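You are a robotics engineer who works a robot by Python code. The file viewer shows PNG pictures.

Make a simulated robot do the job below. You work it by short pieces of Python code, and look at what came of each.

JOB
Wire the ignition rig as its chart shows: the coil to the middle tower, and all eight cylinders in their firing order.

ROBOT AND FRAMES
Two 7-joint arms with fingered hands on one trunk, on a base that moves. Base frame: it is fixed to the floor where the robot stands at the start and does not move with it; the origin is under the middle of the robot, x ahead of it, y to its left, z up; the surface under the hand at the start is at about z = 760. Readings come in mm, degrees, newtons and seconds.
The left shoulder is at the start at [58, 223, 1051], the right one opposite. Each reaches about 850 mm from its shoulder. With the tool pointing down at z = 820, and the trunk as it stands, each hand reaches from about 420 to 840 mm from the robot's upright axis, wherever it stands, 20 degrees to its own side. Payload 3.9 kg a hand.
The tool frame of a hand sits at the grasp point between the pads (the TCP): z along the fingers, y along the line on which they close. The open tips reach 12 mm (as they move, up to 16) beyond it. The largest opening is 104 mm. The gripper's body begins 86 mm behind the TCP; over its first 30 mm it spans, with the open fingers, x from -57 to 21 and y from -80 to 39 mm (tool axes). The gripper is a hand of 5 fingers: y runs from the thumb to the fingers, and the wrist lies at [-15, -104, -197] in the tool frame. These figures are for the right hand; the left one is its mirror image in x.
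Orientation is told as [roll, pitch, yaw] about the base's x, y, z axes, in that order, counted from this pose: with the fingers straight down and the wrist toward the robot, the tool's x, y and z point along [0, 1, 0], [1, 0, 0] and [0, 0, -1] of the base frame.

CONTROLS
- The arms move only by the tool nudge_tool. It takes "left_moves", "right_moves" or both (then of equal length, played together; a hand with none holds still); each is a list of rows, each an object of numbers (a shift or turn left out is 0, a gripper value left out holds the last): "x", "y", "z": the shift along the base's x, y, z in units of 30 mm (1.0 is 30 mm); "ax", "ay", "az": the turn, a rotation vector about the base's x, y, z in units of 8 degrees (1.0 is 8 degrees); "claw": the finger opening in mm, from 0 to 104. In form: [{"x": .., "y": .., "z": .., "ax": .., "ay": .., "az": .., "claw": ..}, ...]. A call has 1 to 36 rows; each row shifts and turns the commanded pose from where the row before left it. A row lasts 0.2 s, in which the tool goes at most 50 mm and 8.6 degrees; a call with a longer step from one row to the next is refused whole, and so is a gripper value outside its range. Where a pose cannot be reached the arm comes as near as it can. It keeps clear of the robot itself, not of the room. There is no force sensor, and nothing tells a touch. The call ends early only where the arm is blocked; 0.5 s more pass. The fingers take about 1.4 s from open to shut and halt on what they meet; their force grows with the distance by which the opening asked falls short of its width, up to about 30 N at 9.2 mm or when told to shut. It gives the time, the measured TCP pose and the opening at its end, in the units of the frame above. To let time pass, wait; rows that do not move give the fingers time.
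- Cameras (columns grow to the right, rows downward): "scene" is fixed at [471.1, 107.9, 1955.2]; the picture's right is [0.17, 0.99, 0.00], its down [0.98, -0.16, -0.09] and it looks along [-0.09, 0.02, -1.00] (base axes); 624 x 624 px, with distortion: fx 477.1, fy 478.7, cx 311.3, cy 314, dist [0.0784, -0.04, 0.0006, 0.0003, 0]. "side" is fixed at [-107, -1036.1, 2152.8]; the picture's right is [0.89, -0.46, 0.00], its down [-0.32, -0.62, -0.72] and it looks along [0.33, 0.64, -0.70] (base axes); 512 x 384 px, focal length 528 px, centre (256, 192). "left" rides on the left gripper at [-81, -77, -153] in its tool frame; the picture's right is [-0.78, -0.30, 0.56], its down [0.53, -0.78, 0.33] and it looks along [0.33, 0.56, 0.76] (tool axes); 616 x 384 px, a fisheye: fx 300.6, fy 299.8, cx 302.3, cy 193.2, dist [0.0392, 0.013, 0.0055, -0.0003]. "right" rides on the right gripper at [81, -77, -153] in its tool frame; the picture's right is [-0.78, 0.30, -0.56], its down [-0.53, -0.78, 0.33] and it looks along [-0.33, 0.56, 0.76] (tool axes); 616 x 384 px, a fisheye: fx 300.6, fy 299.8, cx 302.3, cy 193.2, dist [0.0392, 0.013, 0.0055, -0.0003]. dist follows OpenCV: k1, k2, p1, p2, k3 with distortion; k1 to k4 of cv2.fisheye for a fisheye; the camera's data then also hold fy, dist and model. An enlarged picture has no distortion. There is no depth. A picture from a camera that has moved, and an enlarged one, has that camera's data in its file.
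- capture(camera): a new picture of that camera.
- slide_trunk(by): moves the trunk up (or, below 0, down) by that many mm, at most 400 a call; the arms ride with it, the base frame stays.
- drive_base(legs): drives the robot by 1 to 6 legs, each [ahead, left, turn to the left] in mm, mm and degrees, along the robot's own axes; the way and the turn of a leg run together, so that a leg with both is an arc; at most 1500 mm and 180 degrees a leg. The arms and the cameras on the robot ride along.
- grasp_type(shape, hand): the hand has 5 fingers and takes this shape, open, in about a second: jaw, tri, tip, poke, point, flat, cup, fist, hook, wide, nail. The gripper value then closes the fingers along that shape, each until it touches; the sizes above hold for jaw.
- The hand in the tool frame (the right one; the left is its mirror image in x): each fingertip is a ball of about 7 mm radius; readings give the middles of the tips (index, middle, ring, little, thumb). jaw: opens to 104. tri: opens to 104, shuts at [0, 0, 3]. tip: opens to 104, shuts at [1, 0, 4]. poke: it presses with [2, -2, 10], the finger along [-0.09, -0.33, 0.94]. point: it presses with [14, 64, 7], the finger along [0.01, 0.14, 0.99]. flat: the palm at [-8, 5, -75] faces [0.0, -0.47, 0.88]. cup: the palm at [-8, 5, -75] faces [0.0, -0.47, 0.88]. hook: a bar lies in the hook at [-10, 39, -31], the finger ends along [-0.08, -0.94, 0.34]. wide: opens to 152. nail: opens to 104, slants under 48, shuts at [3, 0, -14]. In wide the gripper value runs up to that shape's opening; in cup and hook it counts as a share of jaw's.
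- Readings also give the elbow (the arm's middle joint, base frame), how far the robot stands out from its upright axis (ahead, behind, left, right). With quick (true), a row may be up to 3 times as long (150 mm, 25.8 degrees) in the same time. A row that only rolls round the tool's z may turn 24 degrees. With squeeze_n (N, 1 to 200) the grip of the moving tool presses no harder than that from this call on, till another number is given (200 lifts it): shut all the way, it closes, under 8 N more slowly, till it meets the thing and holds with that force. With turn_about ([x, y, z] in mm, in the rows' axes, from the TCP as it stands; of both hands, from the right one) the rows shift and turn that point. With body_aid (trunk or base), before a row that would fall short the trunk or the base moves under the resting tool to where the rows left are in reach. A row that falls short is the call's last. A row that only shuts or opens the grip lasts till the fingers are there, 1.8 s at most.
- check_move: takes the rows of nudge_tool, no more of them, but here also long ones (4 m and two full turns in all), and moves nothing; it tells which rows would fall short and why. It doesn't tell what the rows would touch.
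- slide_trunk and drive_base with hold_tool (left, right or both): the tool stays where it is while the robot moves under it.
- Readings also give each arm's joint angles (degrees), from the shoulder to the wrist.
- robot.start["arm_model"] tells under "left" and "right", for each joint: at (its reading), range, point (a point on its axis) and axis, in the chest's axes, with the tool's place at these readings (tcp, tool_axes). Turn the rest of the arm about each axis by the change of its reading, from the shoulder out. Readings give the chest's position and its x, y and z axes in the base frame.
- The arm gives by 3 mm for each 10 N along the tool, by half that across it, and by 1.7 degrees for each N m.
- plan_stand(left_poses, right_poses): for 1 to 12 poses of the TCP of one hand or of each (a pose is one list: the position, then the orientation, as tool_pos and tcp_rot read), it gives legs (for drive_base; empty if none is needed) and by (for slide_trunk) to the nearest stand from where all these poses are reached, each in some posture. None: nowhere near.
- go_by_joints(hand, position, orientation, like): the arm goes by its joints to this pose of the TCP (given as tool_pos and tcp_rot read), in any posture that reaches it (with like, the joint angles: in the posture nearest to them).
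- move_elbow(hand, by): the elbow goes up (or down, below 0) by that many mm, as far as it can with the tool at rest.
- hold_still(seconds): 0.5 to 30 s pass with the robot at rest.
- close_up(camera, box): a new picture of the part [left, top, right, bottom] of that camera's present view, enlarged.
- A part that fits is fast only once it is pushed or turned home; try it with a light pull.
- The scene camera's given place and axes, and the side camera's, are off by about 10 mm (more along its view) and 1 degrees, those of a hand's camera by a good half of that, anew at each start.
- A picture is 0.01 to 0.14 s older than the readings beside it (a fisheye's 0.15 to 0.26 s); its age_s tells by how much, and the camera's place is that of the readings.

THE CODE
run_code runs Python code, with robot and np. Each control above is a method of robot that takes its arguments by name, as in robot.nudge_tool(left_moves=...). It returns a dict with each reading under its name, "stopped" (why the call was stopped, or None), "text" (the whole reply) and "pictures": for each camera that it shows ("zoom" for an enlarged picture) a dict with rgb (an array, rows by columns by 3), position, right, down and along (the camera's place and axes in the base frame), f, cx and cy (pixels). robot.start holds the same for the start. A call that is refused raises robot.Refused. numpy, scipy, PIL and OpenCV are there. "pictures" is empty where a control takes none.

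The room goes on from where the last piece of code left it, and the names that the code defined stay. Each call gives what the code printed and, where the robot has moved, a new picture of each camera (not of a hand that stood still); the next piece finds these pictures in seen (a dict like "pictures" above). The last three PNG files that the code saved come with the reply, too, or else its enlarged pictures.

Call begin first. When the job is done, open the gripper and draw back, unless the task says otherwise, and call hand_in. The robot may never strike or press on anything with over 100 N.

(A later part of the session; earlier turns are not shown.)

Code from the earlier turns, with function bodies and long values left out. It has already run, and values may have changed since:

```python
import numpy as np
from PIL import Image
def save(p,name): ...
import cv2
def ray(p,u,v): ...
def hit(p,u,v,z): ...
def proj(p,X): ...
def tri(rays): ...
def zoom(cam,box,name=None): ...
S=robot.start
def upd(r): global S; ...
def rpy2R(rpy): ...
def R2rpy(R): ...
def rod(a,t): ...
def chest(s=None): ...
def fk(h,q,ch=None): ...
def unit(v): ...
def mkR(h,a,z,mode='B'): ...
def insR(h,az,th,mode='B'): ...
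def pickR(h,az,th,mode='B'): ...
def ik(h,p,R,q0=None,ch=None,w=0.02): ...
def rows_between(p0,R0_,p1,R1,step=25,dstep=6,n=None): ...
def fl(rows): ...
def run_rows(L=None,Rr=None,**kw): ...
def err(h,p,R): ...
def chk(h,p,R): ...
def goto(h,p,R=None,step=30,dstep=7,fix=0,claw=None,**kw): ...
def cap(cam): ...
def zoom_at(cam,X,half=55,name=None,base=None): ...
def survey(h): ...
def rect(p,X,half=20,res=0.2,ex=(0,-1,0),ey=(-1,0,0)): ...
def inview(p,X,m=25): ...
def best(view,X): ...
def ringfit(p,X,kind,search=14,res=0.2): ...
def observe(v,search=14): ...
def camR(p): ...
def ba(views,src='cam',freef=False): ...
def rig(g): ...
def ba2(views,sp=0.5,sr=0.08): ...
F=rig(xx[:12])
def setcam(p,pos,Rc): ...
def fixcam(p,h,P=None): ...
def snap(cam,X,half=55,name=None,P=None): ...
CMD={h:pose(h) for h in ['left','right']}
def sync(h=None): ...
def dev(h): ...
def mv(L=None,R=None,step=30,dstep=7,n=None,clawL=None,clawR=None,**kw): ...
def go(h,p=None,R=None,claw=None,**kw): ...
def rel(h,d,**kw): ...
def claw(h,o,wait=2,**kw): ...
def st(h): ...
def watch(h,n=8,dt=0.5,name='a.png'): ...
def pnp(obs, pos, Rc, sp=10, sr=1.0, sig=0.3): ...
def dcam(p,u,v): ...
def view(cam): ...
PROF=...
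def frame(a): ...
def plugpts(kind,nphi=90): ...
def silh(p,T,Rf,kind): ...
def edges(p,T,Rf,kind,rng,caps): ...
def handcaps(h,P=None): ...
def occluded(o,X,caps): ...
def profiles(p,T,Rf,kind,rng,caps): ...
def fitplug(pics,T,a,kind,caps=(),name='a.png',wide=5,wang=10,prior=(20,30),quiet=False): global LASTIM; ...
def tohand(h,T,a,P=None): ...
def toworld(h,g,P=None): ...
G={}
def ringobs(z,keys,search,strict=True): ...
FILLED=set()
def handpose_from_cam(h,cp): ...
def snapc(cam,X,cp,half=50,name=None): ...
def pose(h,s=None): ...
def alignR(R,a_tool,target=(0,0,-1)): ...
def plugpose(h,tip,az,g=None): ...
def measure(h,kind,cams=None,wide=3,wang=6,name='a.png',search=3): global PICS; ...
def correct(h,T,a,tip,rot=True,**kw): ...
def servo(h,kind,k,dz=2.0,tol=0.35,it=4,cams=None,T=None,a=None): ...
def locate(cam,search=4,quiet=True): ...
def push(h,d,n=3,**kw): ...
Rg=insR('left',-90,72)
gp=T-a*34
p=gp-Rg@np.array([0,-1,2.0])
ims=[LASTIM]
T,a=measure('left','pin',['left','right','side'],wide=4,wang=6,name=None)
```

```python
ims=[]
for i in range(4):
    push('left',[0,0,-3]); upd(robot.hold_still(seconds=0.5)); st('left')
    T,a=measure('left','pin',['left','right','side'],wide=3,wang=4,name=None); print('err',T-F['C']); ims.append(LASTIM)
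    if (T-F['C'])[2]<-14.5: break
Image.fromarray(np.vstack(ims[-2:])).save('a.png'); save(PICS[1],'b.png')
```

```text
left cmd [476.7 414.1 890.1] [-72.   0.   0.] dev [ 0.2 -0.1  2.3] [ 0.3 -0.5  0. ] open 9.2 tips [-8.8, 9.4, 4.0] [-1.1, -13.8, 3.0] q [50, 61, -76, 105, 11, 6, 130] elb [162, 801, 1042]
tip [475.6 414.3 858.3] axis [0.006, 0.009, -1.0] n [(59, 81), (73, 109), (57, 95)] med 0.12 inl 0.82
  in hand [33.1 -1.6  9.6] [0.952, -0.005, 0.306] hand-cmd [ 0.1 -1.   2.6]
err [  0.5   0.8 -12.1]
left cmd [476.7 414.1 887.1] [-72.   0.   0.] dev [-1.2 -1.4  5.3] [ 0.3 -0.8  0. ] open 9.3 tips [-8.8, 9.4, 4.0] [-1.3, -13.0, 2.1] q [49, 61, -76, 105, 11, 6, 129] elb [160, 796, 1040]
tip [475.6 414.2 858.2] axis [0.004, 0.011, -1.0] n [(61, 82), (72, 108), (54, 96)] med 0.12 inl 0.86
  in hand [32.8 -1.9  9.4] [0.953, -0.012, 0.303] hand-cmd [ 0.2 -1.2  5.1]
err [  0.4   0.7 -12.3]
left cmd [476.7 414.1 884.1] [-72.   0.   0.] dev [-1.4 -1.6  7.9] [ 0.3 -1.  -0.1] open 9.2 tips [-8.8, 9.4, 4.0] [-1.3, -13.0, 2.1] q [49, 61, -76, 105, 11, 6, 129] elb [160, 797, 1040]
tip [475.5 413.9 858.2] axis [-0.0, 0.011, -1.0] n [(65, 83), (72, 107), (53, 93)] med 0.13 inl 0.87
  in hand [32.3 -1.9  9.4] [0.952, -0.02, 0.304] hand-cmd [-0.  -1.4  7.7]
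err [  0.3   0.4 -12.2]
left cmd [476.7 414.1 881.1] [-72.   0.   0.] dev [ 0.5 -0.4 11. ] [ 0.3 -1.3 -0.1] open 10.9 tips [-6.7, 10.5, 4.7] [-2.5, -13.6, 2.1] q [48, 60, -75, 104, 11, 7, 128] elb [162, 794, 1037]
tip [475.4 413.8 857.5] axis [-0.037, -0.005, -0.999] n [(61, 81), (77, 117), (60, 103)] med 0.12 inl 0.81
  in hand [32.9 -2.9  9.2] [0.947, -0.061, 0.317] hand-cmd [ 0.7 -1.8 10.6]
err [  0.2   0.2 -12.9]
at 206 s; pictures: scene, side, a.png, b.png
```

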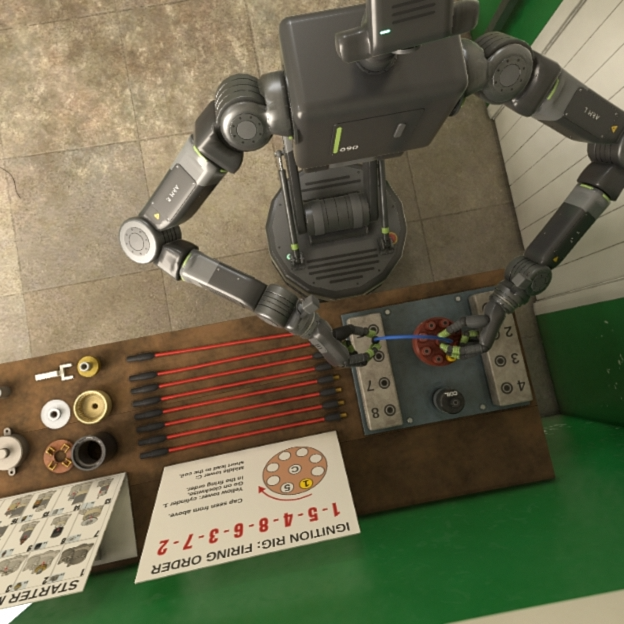

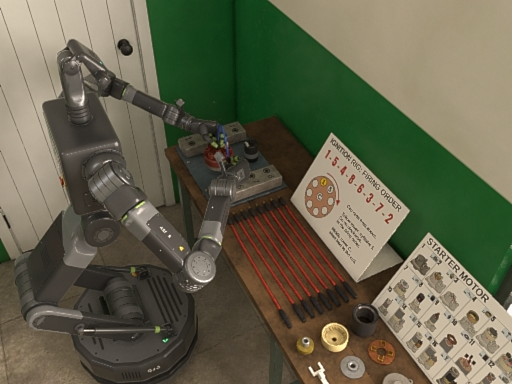

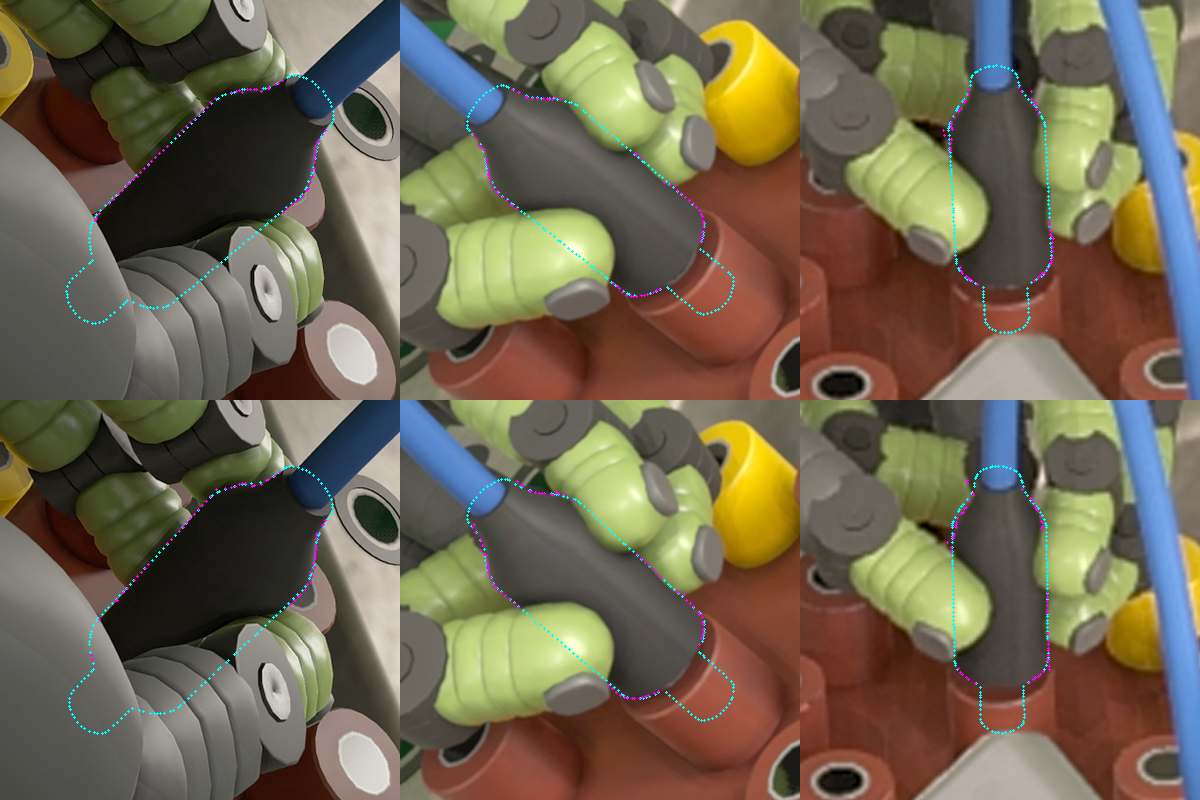

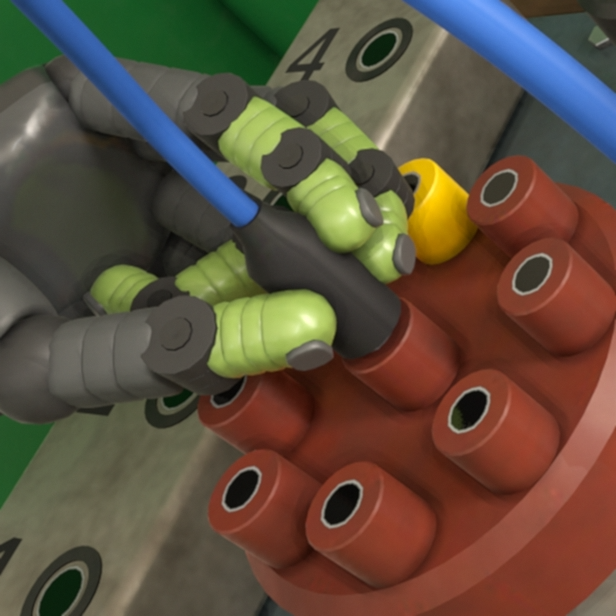

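```python
ims=[]
for i in range(2):
    push('left',[0,0,-2.5]); upd(robot.hold_still(seconds=0.5)); st('left')
    T,a=measure('left','pin',['left','right','side'],wide=3,wang=4,name=None); print('err',T-F['C']); ims.append(LASTIM)
    if (T-F['C'])[2]<-14.6: break
Image.fromarray(np.vstack(ims[-2:])).save('a.png'); save(PICS[1],'b.png')
```

```text
left cmd [476.7 414.1 878.6] [-72.   0.   0.] dev [-0.4 -2.3 12.3] [ 0.4 -1.7  0.1] open 11.0 tips [-6.7, 10.5, 4.7] [-2.5, -12.4, 2.2] q [48, 60, -75, 104, 10, 7, 128] elb [160, 796, 1035]
tip [475.4 413.9 857. ] axis [-0.032, 0.005, -0.999] n [(59, 82), (73, 112), (56, 100)] med 0.11 inl 0.79
  in hand [32.9 -2.8  9. ] [0.949, -0.062, 0.31] hand-cmd [ 0.5 -2.1 12.5]
err [  0.3   0.4 -13.4]
left cmd [476.7 414.1 876.1] [-72.   0.   0.] dev [-0.8 -1.6 13.9] [ 0.6 -1.9 -0.1] open 11.0 tips [-6.7, 10.5, 4.7] [-1.8, -13.1, 2.0] q [48, 60, -75, 104, 10, 6, 128] elb [161, 797, 1038]
tip [475.3 413.8 856.5] axis [-0.037, 0.007, -0.999] n [(66, 82), (74, 115), (60, 103)] med 0.11 inl 0.8
  in hand [32.8 -3.2  8.9] [0.947, -0.072, 0.312] hand-cmd [ 0.6 -2.4 14.4]
err [  0.1   0.2 -13.9]
at 208 s; pictures: scene, side, a.png, b.png
```

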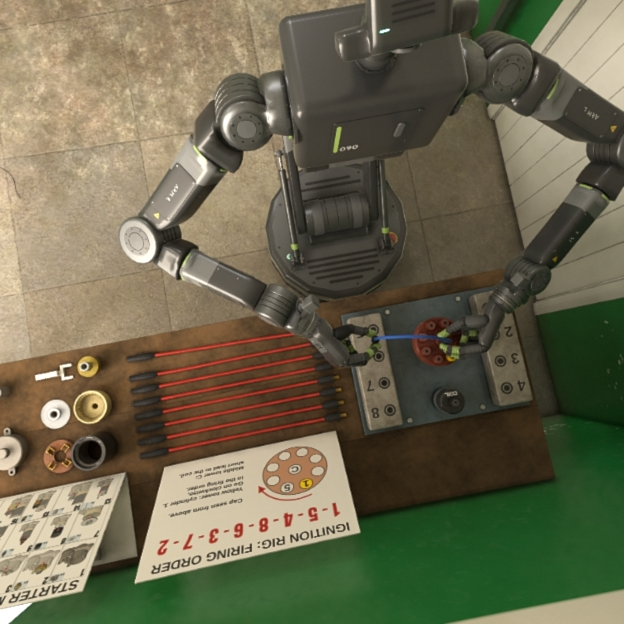

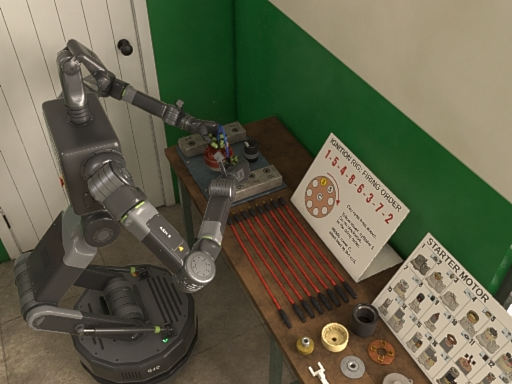

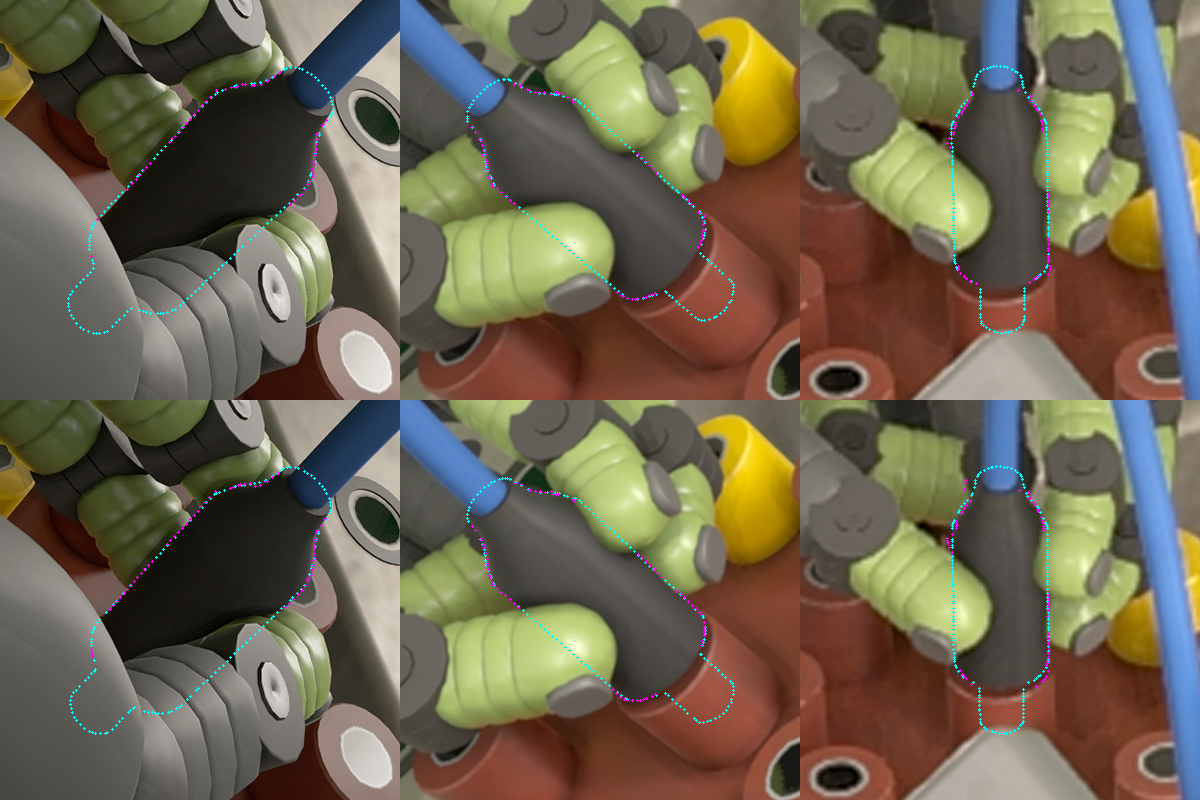

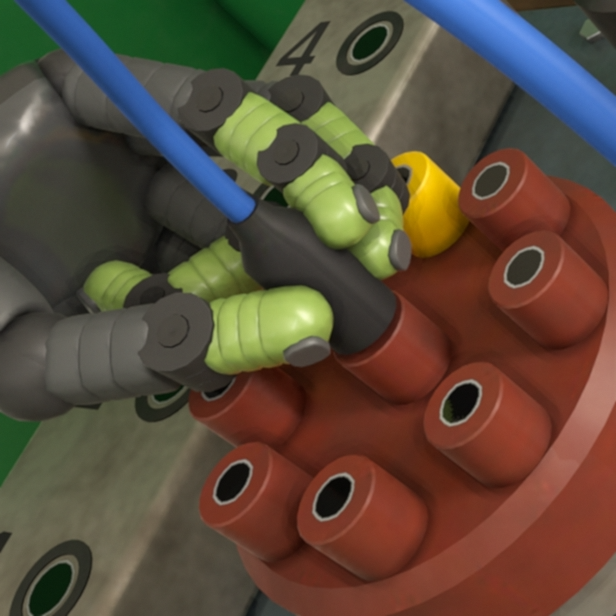

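```python
ims=[]
for d in (7,7.5,3,3):
    push('left',[0,0,d]); upd(robot.hold_still(seconds=0.5)); st('left')
    T,a=measure('left','pin',['left','right','side'],wide=3,wang=4,name=None); print('err',T-F['C']); ims.append(LASTIM)
    if (T-F['C'])[2]>-10.5: break
Image.fromarray(np.vstack(ims[-2:])).save('a.png'); save(PICS[1],'b.png')
```

```text
left cmd [476.7 414.1 883.1] [-72.   0.   0.] dev [-0.8 -1.5  9. ] [ 0.4 -1.3  0. ] open 11.0 tips [-6.7, 10.5, 4.7] [-1.2, -13.0, 2.8] q [48, 60, -75, 105, 11, 6, 128] elb [160, 798, 1040]
tip [475.4 413.9 856.2] axis [-0.031, 0.001, -1.0] n [(59, 80), (72, 111), (57, 99)] med 0.11 inl 0.83
  in hand [33.8 -2.7  9.3] [0.947, -0.055, 0.316] hand-cmd [ 0.6 -2.1  8.1]
err [  0.3   0.3 -14.2]
left cmd [476.7 414.1 890.6] [-72.   0.   0.] dev [ 0.8 -0.6  0.6] [ 0.5 -0.7  0.1] open 10.5 tips [-6.7, 10.5, 4.7] [-0.1, -13.1, 2.4] q [50, 61, -76, 105, 11, 6, 129] elb [161, 798, 1041]
tip [475.4 413.6 856.3] axis [-0.029, -0.01, -1.0] n [(59, 77), (71, 112), (57, 103)] med 0.12 inl 0.82
  in hand [34.2 -2.6  9.8] [0.944, -0.044, 0.326] hand-cmd [ 0.7 -2.   1.3]
err [  0.2   0.1 -14.1]
left cmd [476.7 414.1 893.6] [-72.   0.   0.] dev [ 0.7 -0.4 -2.2] [ 0.4 -0.5  0.1] open 10.2 tips [-6.7, 10.5, 4.7] [-0.1, -13.1, 2.4] q [50, 61, -76, 105, 11, 6, 129] elb [164, 796, 1043]
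tip [475.4 413.7 856.2] axis [-0.029, -0.015, -0.999] n [(58, 77), (75, 114), (53, 102)] med 0.12 inl 0.8
  in hand [34.5 -2.4 10. ] [0.943, -0.039, 0.331] hand-cmd [ 0.7 -1.8 -1.4]
err [  0.3   0.2 -14.2]
left cmd [476.7 414.1 896.6] [-72.   0.   0.] dev [ 0.2 -0.7 -3. ] [ 0.5 -0.2  0.1] open 10.1 tips [-6.7, 10.5, 4.7] [-0.1, -13.1, 2.4] q [50, 61, -77, 105, 11, 6, 129] elb [163, 800, 1043]
tip [475.5 413.8 856.3] axis [-0.023, -0.018, -1.0] n [(55, 75), (73, 113), (52, 101)] med 0.12 inl 0.77
  in hand [35.4 -2.3 10.3] [0.943, -0.029, 0.332] hand-cmd [ 0.8 -1.6 -3.5]
err [  0.3   0.3 -14.2]
at 214 s; pictures: scene, side, a.png, b.png
```

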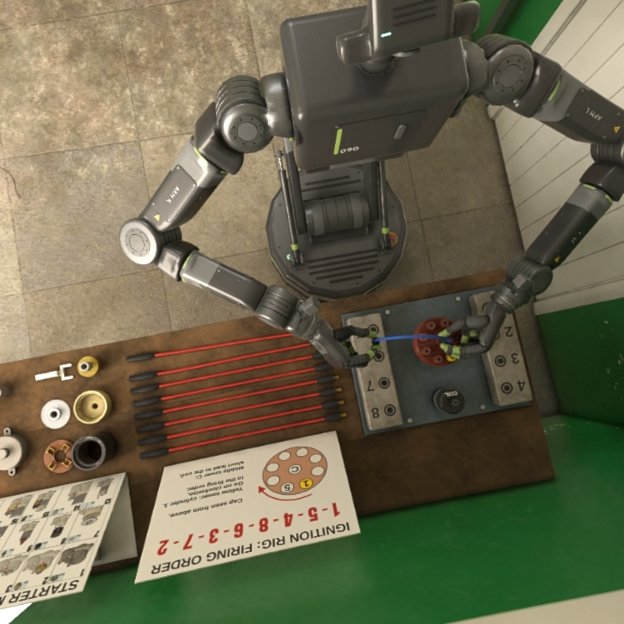

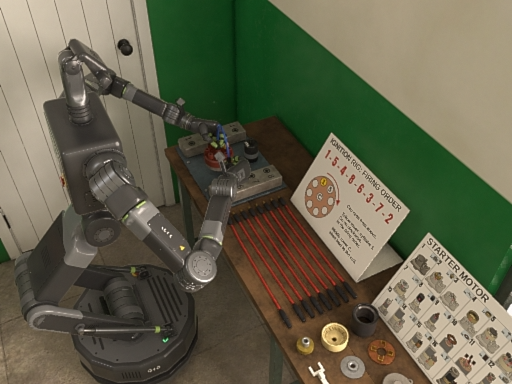

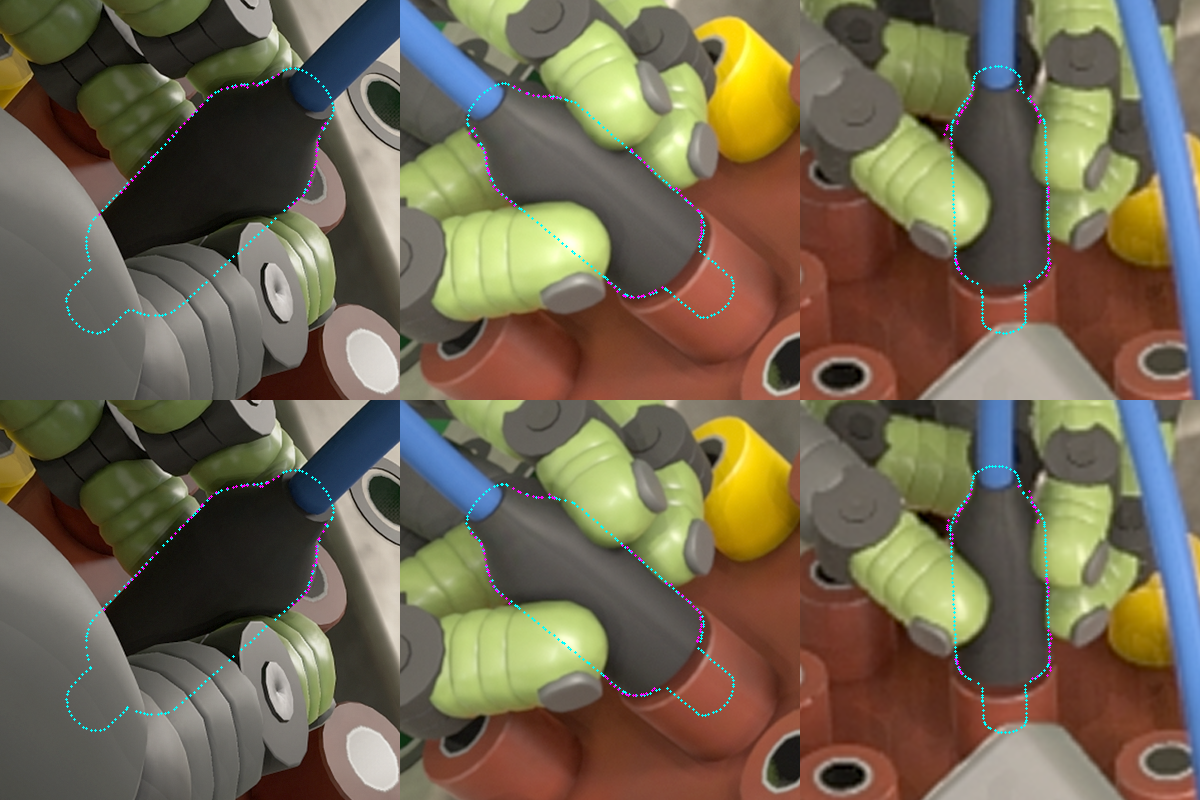

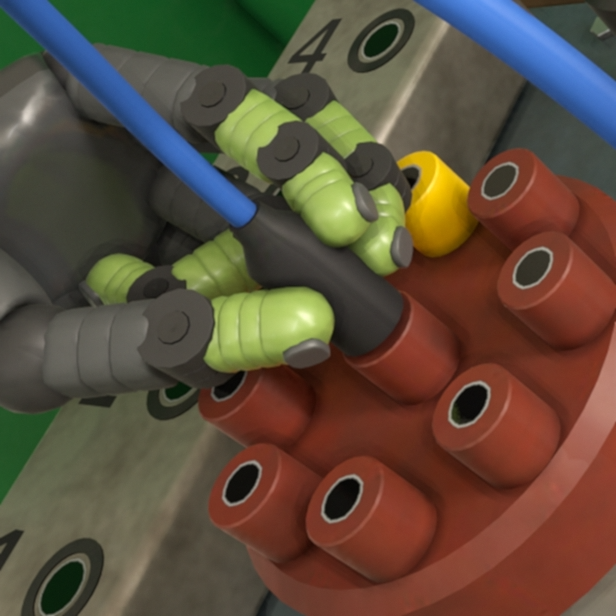

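```python
ims=[]
for d in (-20,0,-2.5):
    if d: push('left',[0,0,d],n=6)
    upd(robot.hold_still(seconds=1.0)); st('left')
    T,a=measure('left','pin',['left','right','side'],wide=3,wang=4,name=None); print('err',T-F['C']); ims.append(LASTIM)
push('left',[0,0,16],n=5); upd(robot.hold_still(seconds=0.5)); st('left')
T,a=measure('left','pin',['left','right','side'],wide=3,wang=4,name=None); print('err',T-F['C']); ims.append(LASTIM)
Image.fromarray(np.vstack(ims[-2:])).save('a.png'); save(PICS[1],'b.png')
```

```text
left cmd [476.7 414.1 876.6] [-72.   0.   0.] dev [ 0.8 -3.  14.2] [ 0.4 -1.7  0.1] open 10.1 tips [-6.7, 10.5, 4.7] [-1.7, -13.2, 1.6] q [48, 60, -75, 104, 11, 7, 128] elb [162, 795, 1037]
tip [475.3 413.8 856.4] axis [-0.032, 0.005, -0.999] n [(60, 80), (77, 116), (61, 106)] med 0.1 inl 0.79
  in hand [33.1 -3.5  8.9] [0.949, -0.064, 0.31] hand-cmd [ 0.9 -2.3 14.1]
err [  0.2   0.2 -14. ]
left cmd [476.7 414.1 876.6] [-72.   0.   0.] dev [ 0.8 -3.  14.2] [ 0.4 -1.7  0.1] open 10.1 tips [-6.7, 10.5, 4.7] [-1.7, -13.2, 1.6] q [48, 60, -75, 104, 11, 7, 128] elb [162, 795, 1037]
tip [475.4 413.9 856.4] axis [-0.03, 0.009, -1.0] n [(58, 80), (76, 118), (60, 104)] med 0.12 inl 0.82
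  in hand [33.2 -3.4  8.8] [0.95, -0.062, 0.306] hand-cmd [ 0.9 -2.3 14.1]
err [  0.3   0.4 -14. ]
left cmd [476.7 414.1 874.1] [-72.   0.   0.] dev [ 0.7 -2.3 16.8] [ 0.4 -2.   0. ] open 10.1 tips [-6.7, 10.5, 4.7] [-1.7, -13.2, 1.6] q [48, 60, -74, 104, 11, 7, 127] elb [160, 796, 1034]
tip [475.3 413.7 855.9] axis [-0.031, 0.007, -0.999] n [(57, 80), (73, 118), (58, 105)] med 0.11 inl 0.81
  in hand [33.1 -3.6  8.9] [0.948, -0.068, 0.31] hand-cmd [ 0.9 -2.4 16.1]
err [  0.1   0.2 -14.5]
left cmd [476.7 414.1 890.1] [-72.   0.   0.] dev [ 0.9 -2.3  1. ] [ 0.3 -0.6  0.1] open 10.0 tips [-6.7, 10.5, 4.7] [0.0, -13.2, 1.8] q [49, 61, -76, 105, 12, 6, 128] elb [161, 801, 1043]
tip [475.4 413.6 855.7] axis [-0.026, -0.009, -1.0] n [(55, 78), (73, 114), (53, 103)] med 0.1 inl 0.77
  in hand [34.5 -2.5  9.8] [0.945, -0.039, 0.324] hand-cmd [ 0.8 -2.1  1.5]
err [  0.3   0.1 -14.7]
at 222 s; pictures: scene, side, a.png, b.png
```

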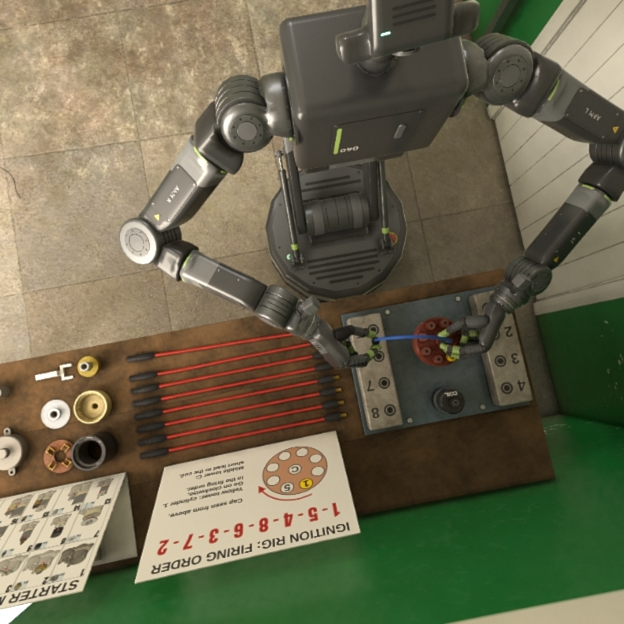

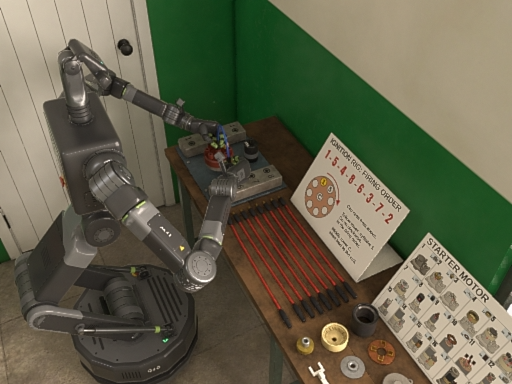

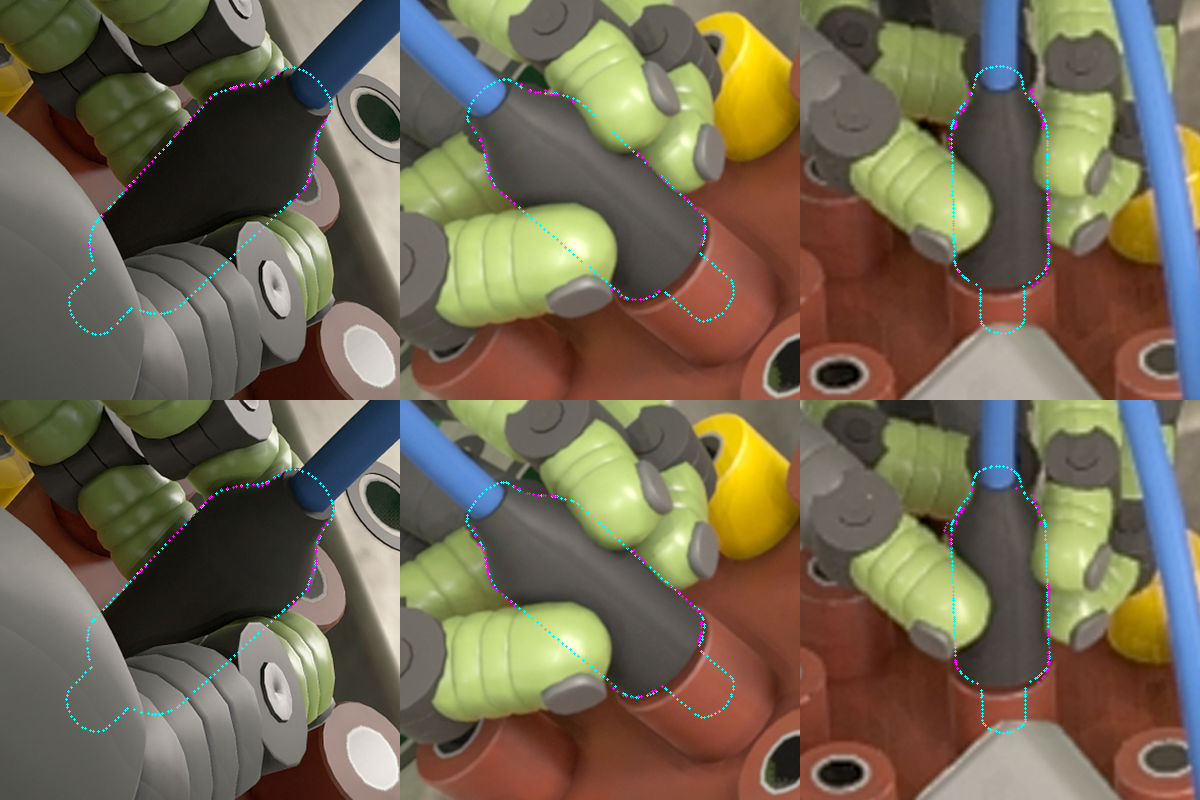

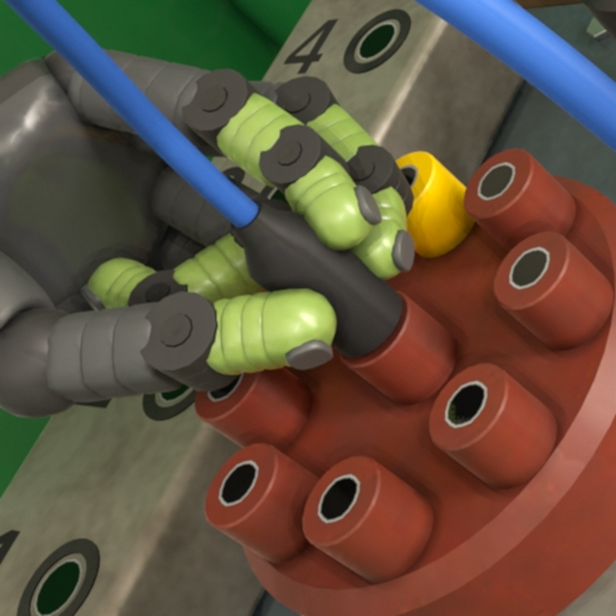

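```python
FILLED.add('C')
HP={'left':np.array([(0,255),(70,245),(140,185),(190,140),(230,135),(290,175),(330,215),(338,270),(300,315),(260,318),(205,300),(180,350),(150,384),(0,384)],np.float32),
    'right':np.array([(616,240),(530,235),(470,185),(415,140),(380,138),(325,165),(290,215),(280,270),(310,300),(350,303),(410,285),(455,350),(460,384),(616,384)],np.float32)}
BASEP={h:{k:v for k,v in robot.start['pictures'][h].items()} for h in HP}
def vis(h,P,X):
    b=fixcam(BASEP[h],h,P); uv=proj(b,X)[0]
    return uv, round(min(uv[0],uv[1],616-uv[0],384-uv[1],-cv2.pointPolygonTest(HP[h],(float(uv[0]),float(uv[1])),True))),round(np.linalg.norm(X-b['position']))
claw('left',28,wait=1)
rel('left',[0,40,12],step=8)
obsL=(np.array([620,570,950.]),insR('left',-100,60)); print(vis('left',obsL,F['coil']))
go('left',[520,560,950],insR('left',-90,65),step=20); go('left',*obsL,step=20)
pr=plugpose('right',F['coil']+[0,0,50],90); print(chk('right',*pr).split('\n')[0])
go('right',[600,290,965],pr[1],step=15); go('right',*pr,step=15)
go('right',*plugpose('right',F['coil']+[0,0,10],90),step=10); upd(robot.hold_still(seconds=0.5)); st('right'); st('left')
T,a=measure('right','pin',['right','left','side'],wide=4,wang=8); print('err',T-F['coil']); save(PICS[1],'b.png')
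```

```text
left opening 28.1 [-8.6, 20.9, 3.1] [0.4, -22.0, 2.3]
(array([391.7, 255.2]), 55, 350)
every row is in reach
right cmd [617.6 410.4 911.7] [60.3  3.2 -0.3] dev [-0.7 -2.3  0.4] [ 0.2  0.1 -0. ] open 9.4 tips [8.6, 10.1, 4.2] [-1.0, -14.8, 3.3] q [60, 13, -62, 71, -122, 30, -112] elb [299, 15, 989]
left cmd [620. 570. 950.] [-60.   0. -10.] dev [-0.3 -1.7 -2.3] [ 0.2 -0.2  0. ] open 28.4 tips [-8.6, 20.9, 3.1] [0.4, -22.0, 2.3] q [84, 50, -99, 53, -13, 52, 158] elb [255, 763, 1118]
tip [617.1 415.8 880.2] axis [0.045, 0.062, -0.997] n [(56, 84), (114, 130), (34, 56)] med 0.13 inl 0.81
  in hand [-24.6   1.8  22.3] [-0.834, 0.101, 0.542] hand-cmd [-0.4 -1.9  0.9]
err [2.  1.9 9.8]
at 236 s; pictures: scene, right, left, side, a.png, b.png
```

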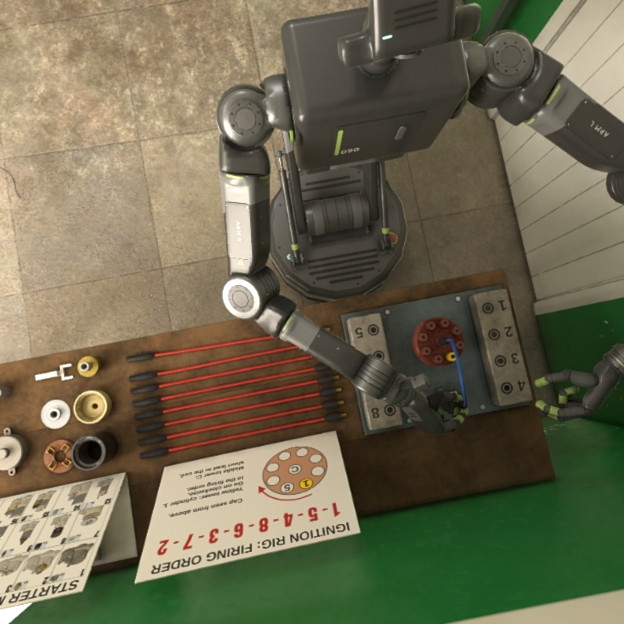

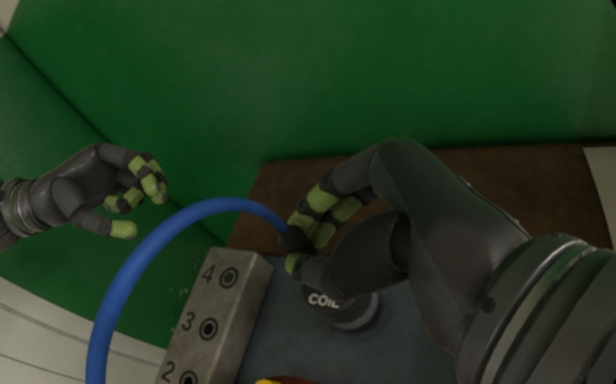

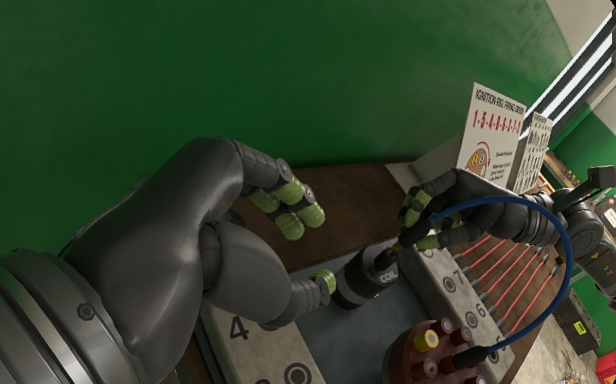

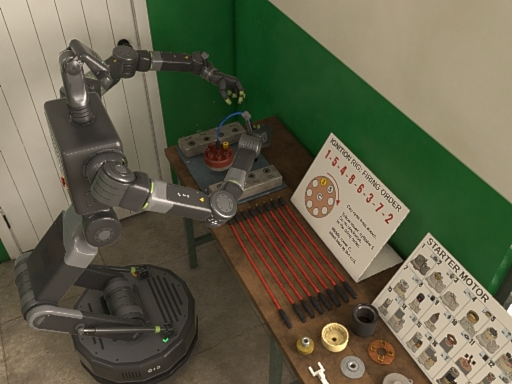

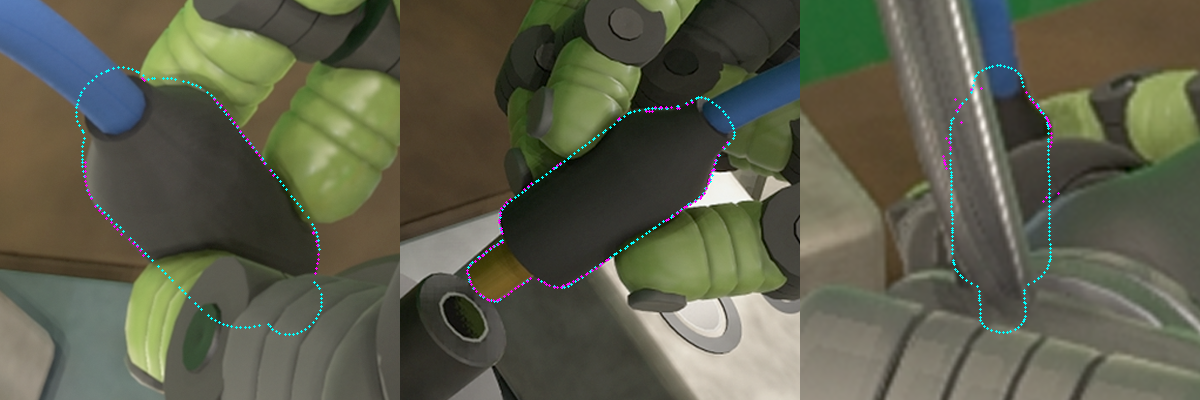

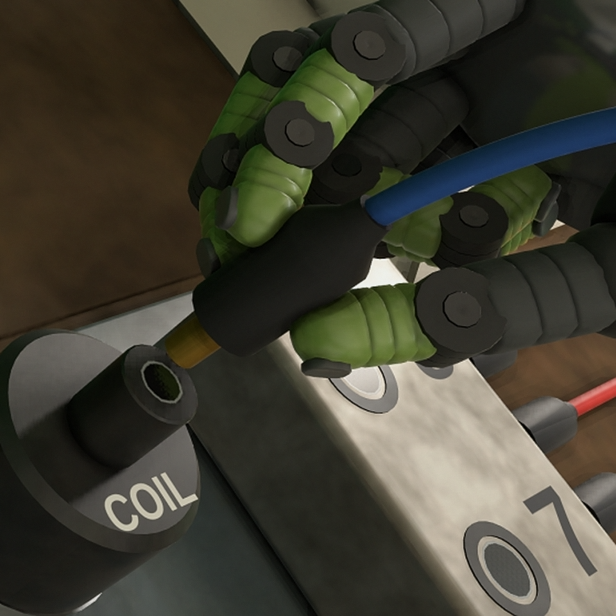

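```python
def servo(h,kind,k,dz=2.5,tol=0.6,it=3,cams=None,T=None,a=None):
    ims=[]
    for i in range(it+1):
        if T is None:
            upd(robot.hold_still(seconds=0.5)); T,a=measure(h,kind,cams,name=None,wide=2.5,wang=4); ims.append(LASTIM)
        e=T-F[k]; tilt=np.degrees(np.arccos(-a[2])); print('==> err',np.round(e,2).tolist(),'tilt',round(tilt,1))
        if (np.hypot(*e[:2])<tol and tilt<2.2 and abs(e[2]-dz)<2) or i==it: break
        g=1.0 if np.hypot(*e[:2])>2 else 0.6
        correct(h,T,a,np.r_[T[:2]-g*e[:2],F[k][2]+dz],rot=tilt>1.5); T=None
    if ims: Image.fromarray(np.vstack(ims[-2:])).save('a.png')
    return T,a
def step(h,kind,k,d,cams=None,n=4):
    push(h,d if hasattr(d,'__len__') else [0,0,-d],n=n); upd(robot.hold_still(seconds=0.5))
    T,a=measure(h,kind,cams,wide=4,wang=6,name=None); print('>>> err',T-F[k],'lag',dev(h)[0],'open',S[h+'_opening']); return T,a
T,a=servo('right','pin','coil',T=T,a=a)
e=T-F['coil']
if np.hypot(*e[:2])<1.0:
    T,a=step('right','pin','coil',[-e[0]*.4,-e[1]*.4,-e[2]-5]); Image.fromarray(LASTIM).save('b.png')
st('right')
```

```text
==> err [2.02, 1.89, 9.78] tilt 4.4
tip [615.8 413.9 872.1] axis [0.005, 0.01, -1.0] n [(62, 83), (107, 119)] med 0.09 inl 0.86
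  in hand [-24.9   1.6  22.5] [-0.828, 0.106, 0.55] hand-cmd [ 0.6 -2.   0.6]
==> err [0.67, -0.04, 1.76] tilt 0.6
tip [614.2 414.5 873.1] axis [-0.02, 0.011, -1.0] n [(55, 83), (104, 121)] med 0.09 inl 0.91
  in hand [-24.3   1.1  22.6] [-0.829, 0.082, 0.553] hand-cmd [-0.1 -1.7  0.3]
==> err [-0.9, 0.54, 2.67] tilt 1.3
tip [614.2 414.5 873.1] axis [-0.02, 0.012, -1.0] n [(59, 84), (99, 120)] med 0.09 inl 0.88
  in hand [-24.4   1.   22.6] [-0.829, 0.082, 0.554] hand-cmd [-0.6 -1.3  0.6]
==> err [-0.95, 0.55, 2.72] tilt 1.3
right cmd [617.1 410.2 905.2] [56.8  5.7 -0.5] dev [-0.1 -1.6 -0.2] [0.1 0.1 0. ] open 10.1 tips [8.6, 10.1, 4.2] [-0.1, -15.0, 2.4] q [62, 13, -63, 70, -122, 35, -110] elb [305, 21, 994]
at 239 s; pictures: scene, right, side, a.png
```

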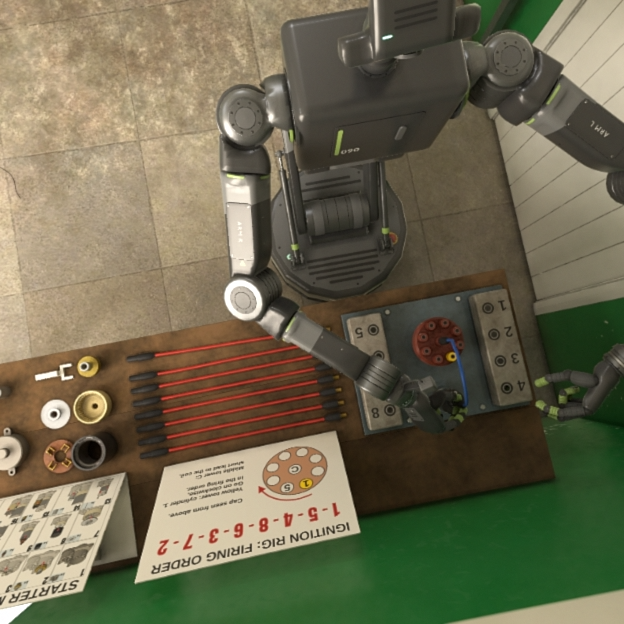

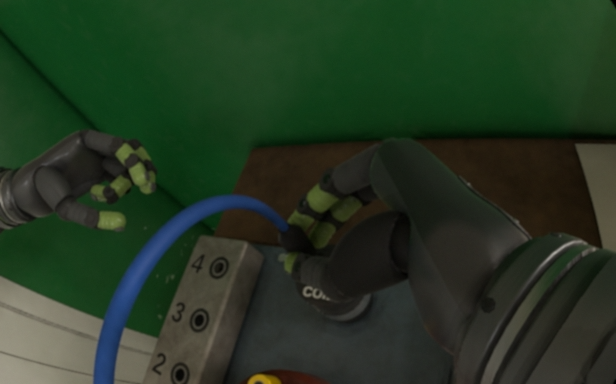

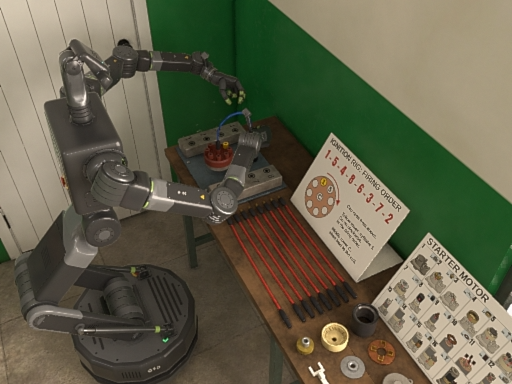

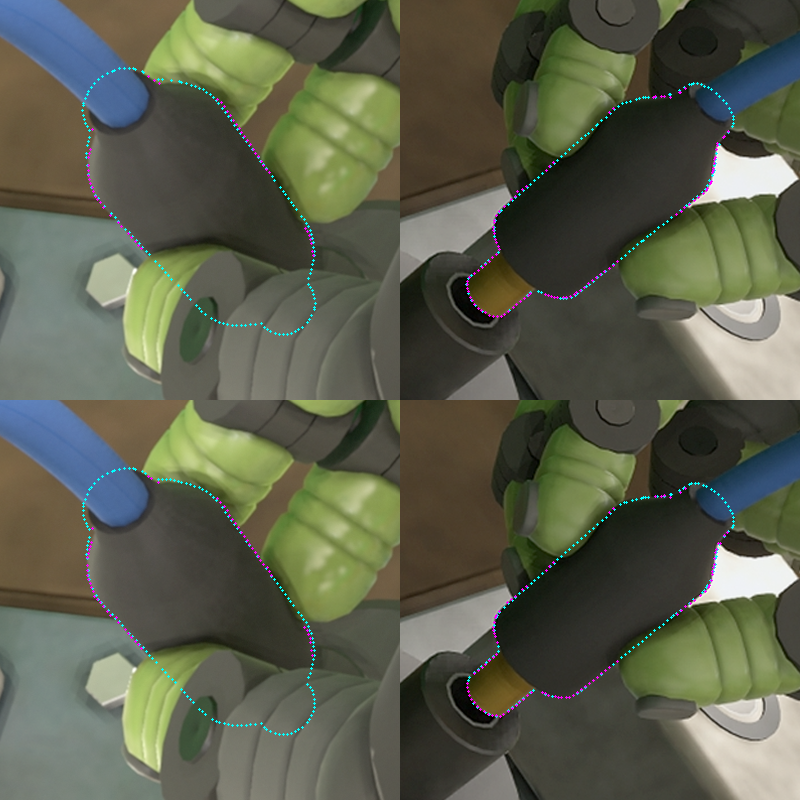

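```python
e=T-F['coil']
push('right',[-e[0]*0.7,-e[1]*0.7,-1],n=2)
T,a=step('right','pin','coil',7); ims=[LASTIM]
if (T-F['coil'])[2]<-1.5:
    T,a=step('right','pin','coil',7); ims.append(LASTIM)
Image.fromarray(np.vstack(ims)).save('a.png'); st('right')
```

```text
tip [615.6 412.8 867.3] axis [-0.006, 0.025, -1.0] n [(53, 86), (101, 119)] med 0.09 inl 0.92
  in hand [-24.1   1.5  22.4] [-0.824, 0.095, 0.558] hand-cmd [-0.6 -2.9  2.5]
>>> err [ 0.4 -1.1 -3.1] lag [-0.2 -3.6  2. ] open 10.2
tip [615.4 413.7 861.4] axis [-0.031, 0.02, -0.999] n [(70, 85), (65, 117)] med 0.12 inl 0.83
  in hand [-23.1   0.8  22.4] [-0.827, 0.068, 0.557] hand-cmd [-0.  -2.4  2.7]
>>> err [ 0.3 -0.2 -9. ] lag [ 0.  -2.2  3. ] open 10.7
right cmd [617.8 409.8 890.2] [56.8  5.7 -0.5] dev [ 0.  -2.2  3. ] [ 0.4 -0.1  0.2] open 10.7 tips [8.6, 11.1, 4.6] [1.1, -14.4, 3.2] q [61, 12, -64, 68, -121, 33, -112] elb [302, 22, 994]
at 243 s; pictures: scene, right, side, a.png
```

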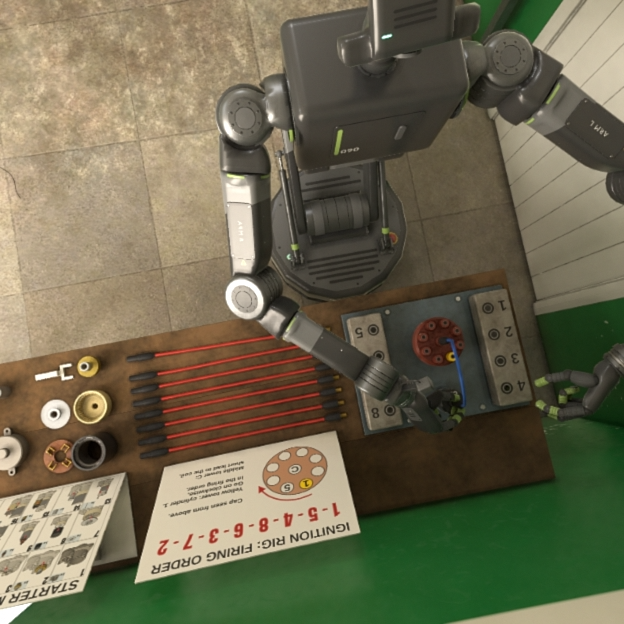

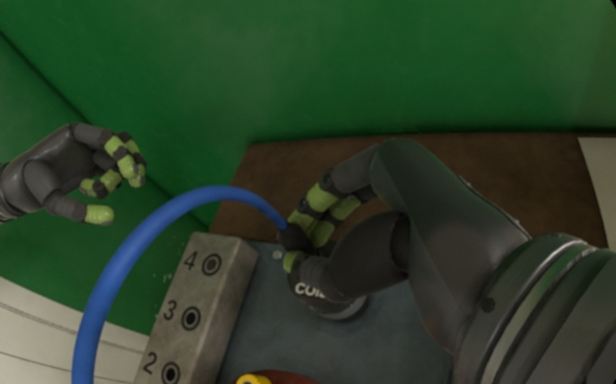

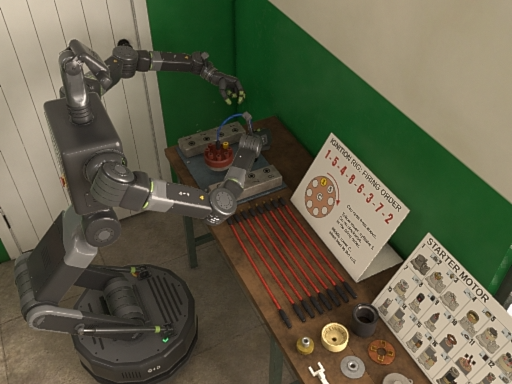

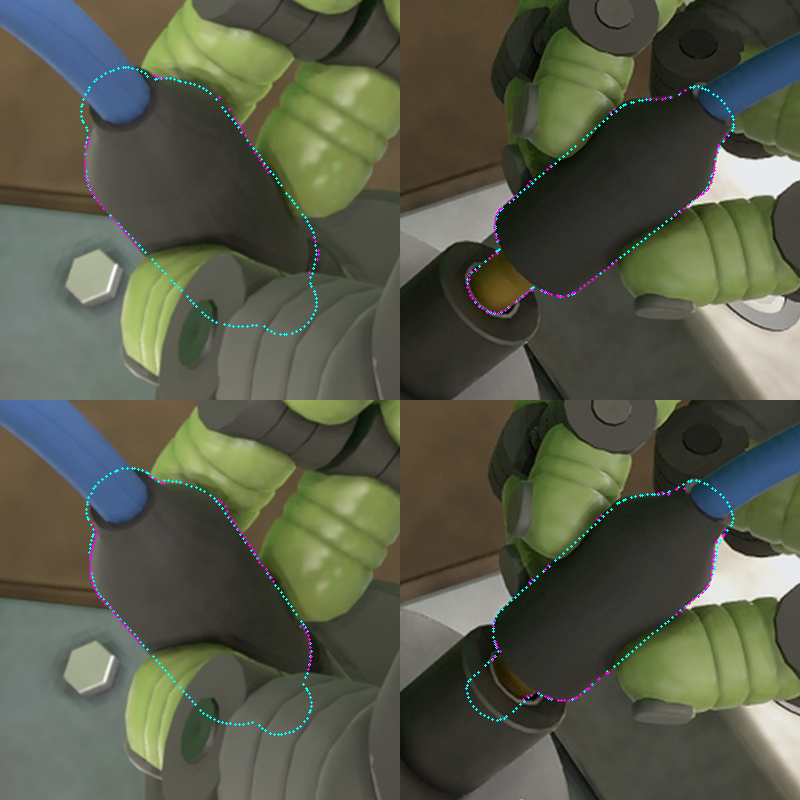

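```python
def regrip(h,kind,k,T,a,az,th=75,s=None,deep=2.0,cams=None,op=27,sq=25):
    s=s or PROF[kind]['L']+19
    lag=dev(h)[0][2]
    if lag>2: push(h,[0,0,lag-1],n=3)
    claw(h,op,wait=1)
    Rg=insR(h,az,th); gp=np.r_[F[k][:2],T[2]+s]; p=gp-Rg@np.array([0,-1,3.5-deep]); e=dev(h)[0]; p[:2]-=0.7*e[:2]
    go(h,p,Rg,step=5,dstep=3); upd(robot.hold_still(seconds=0.5)); G[h]=tohand(h,T,a)
    claw(h,0,squeeze_n=sq,wait=1)
    T,a=measure(h,kind,cams,wide=3,wang=5,name=None); print('>>> err',T-F[k],'lag',dev(h)[0]); return T,a
T,a=step('right','pin','coil',4); ims=[LASTIM]
T,a=regrip('right','pin','coil',T,a,90); ims.append(LASTIM)
for d in (8,4,3,3):
    T,a=step('right','pin','coil',d)
    if (T-F['coil'])[2]<-14.5 or dev('right')[0][2]>15: break
ims.append(LASTIM)
Image.fromarray(np.vstack(ims)).save('a.png'); st('right')
```

```text
tip [615.4 413.8 861. ] axis [-0.046, 0.004, -0.999] n [(65, 80), (82, 128)] med 0.14 inl 0.87
  in hand [-23.3   0.2  21.8] [-0.838, 0.052, 0.543] hand-cmd [ 0.4 -1.8  6. ]
>>> err [ 0.2 -0.2 -9.4] lag [ 0.4 -2.   6.5] open 10.8
right opening 27.1 [8.2, 19.8, 3.5] [-0.7, -21.7, 3.1]
right opening 10.9 [9.7, 10.9, 4.3] [0.1, -13.4, 3.1]
tip [615.4 414.6 860.5] axis [-0.005, 0.027, -1.0] n [(71, 74), (57, 107)] med 0.09 inl 0.88
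  in hand [-32.5  -0.7  11.9] [-0.959, -0.003, 0.284] hand-cmd [-0.7 -2.  -0.4]
>>> err [ 0.3  0.7 -9.9] lag [-1.3 -2.2 -1.1]
tip [615.1 414.4 859.8] axis [-0.049, 0.013, -0.999] n [(76, 80), (57, 120)] med 0.08 inl 0.86
  in hand [-31.6  -2.2  11.6] [-0.963, -0.052, 0.263] hand-cmd [ 0.3 -2.5  5.9]
>>> err [ -0.    0.4 -10.6] lag [ 0.3 -3.   5.4] open 9.6
tip [615.1 414.2 859.4] axis [-0.051, 0.007, -0.999] n [(75, 80), (65, 123)] med 0.11 inl 0.89
  in hand [-31.2  -2.3  11.3] [-0.966, -0.058, 0.252] hand-cmd [ 0.3 -2.6  9. ]
>>> err [ -0.    0.2 -11. ] lag [ 0.5 -3.3  8.9] open 9.6
tip [615.  414.2 859. ] axis [-0.05, -0.003, -0.999] n [(72, 78), (56, 121)] med 0.09 inl 0.91
  in hand [-31.5  -2.3  10.9] [-0.969, -0.061, 0.241] hand-cmd [ 0.1 -2.2 11.8]
>>> err [ -0.1   0.2 -11.4] lag [ 0.4 -3.1 11.6] open 10.3
tip [614.8 414.1 858.6] axis [-0.06, -0.015, -0.998] n [(77, 83), (58, 116)] med 0.08 inl 0.93
  in hand [-29.4  -2.9   9.9] [-0.971, -0.073, 0.227] hand-cmd [ 0.5 -1.9 12.2]
>>> err [ -0.3   0.2 -11.8] lag [ 0.9 -2.5 11.8] open 10.0
right cmd [616.9 413.6 877.4] [75.  0.  0.] dev [ 0.9 -2.5 11.8] [ 0.9 -0.8  0. ] open 10.0 tips [8.6, 11.9, 4.3] [3.9, -14.6, 3.3] q [50, 10, -55, 62, -84, 16, -155] elb [272, 37, 943]
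at 258 s; pictures: scene, right, side, a.png
```

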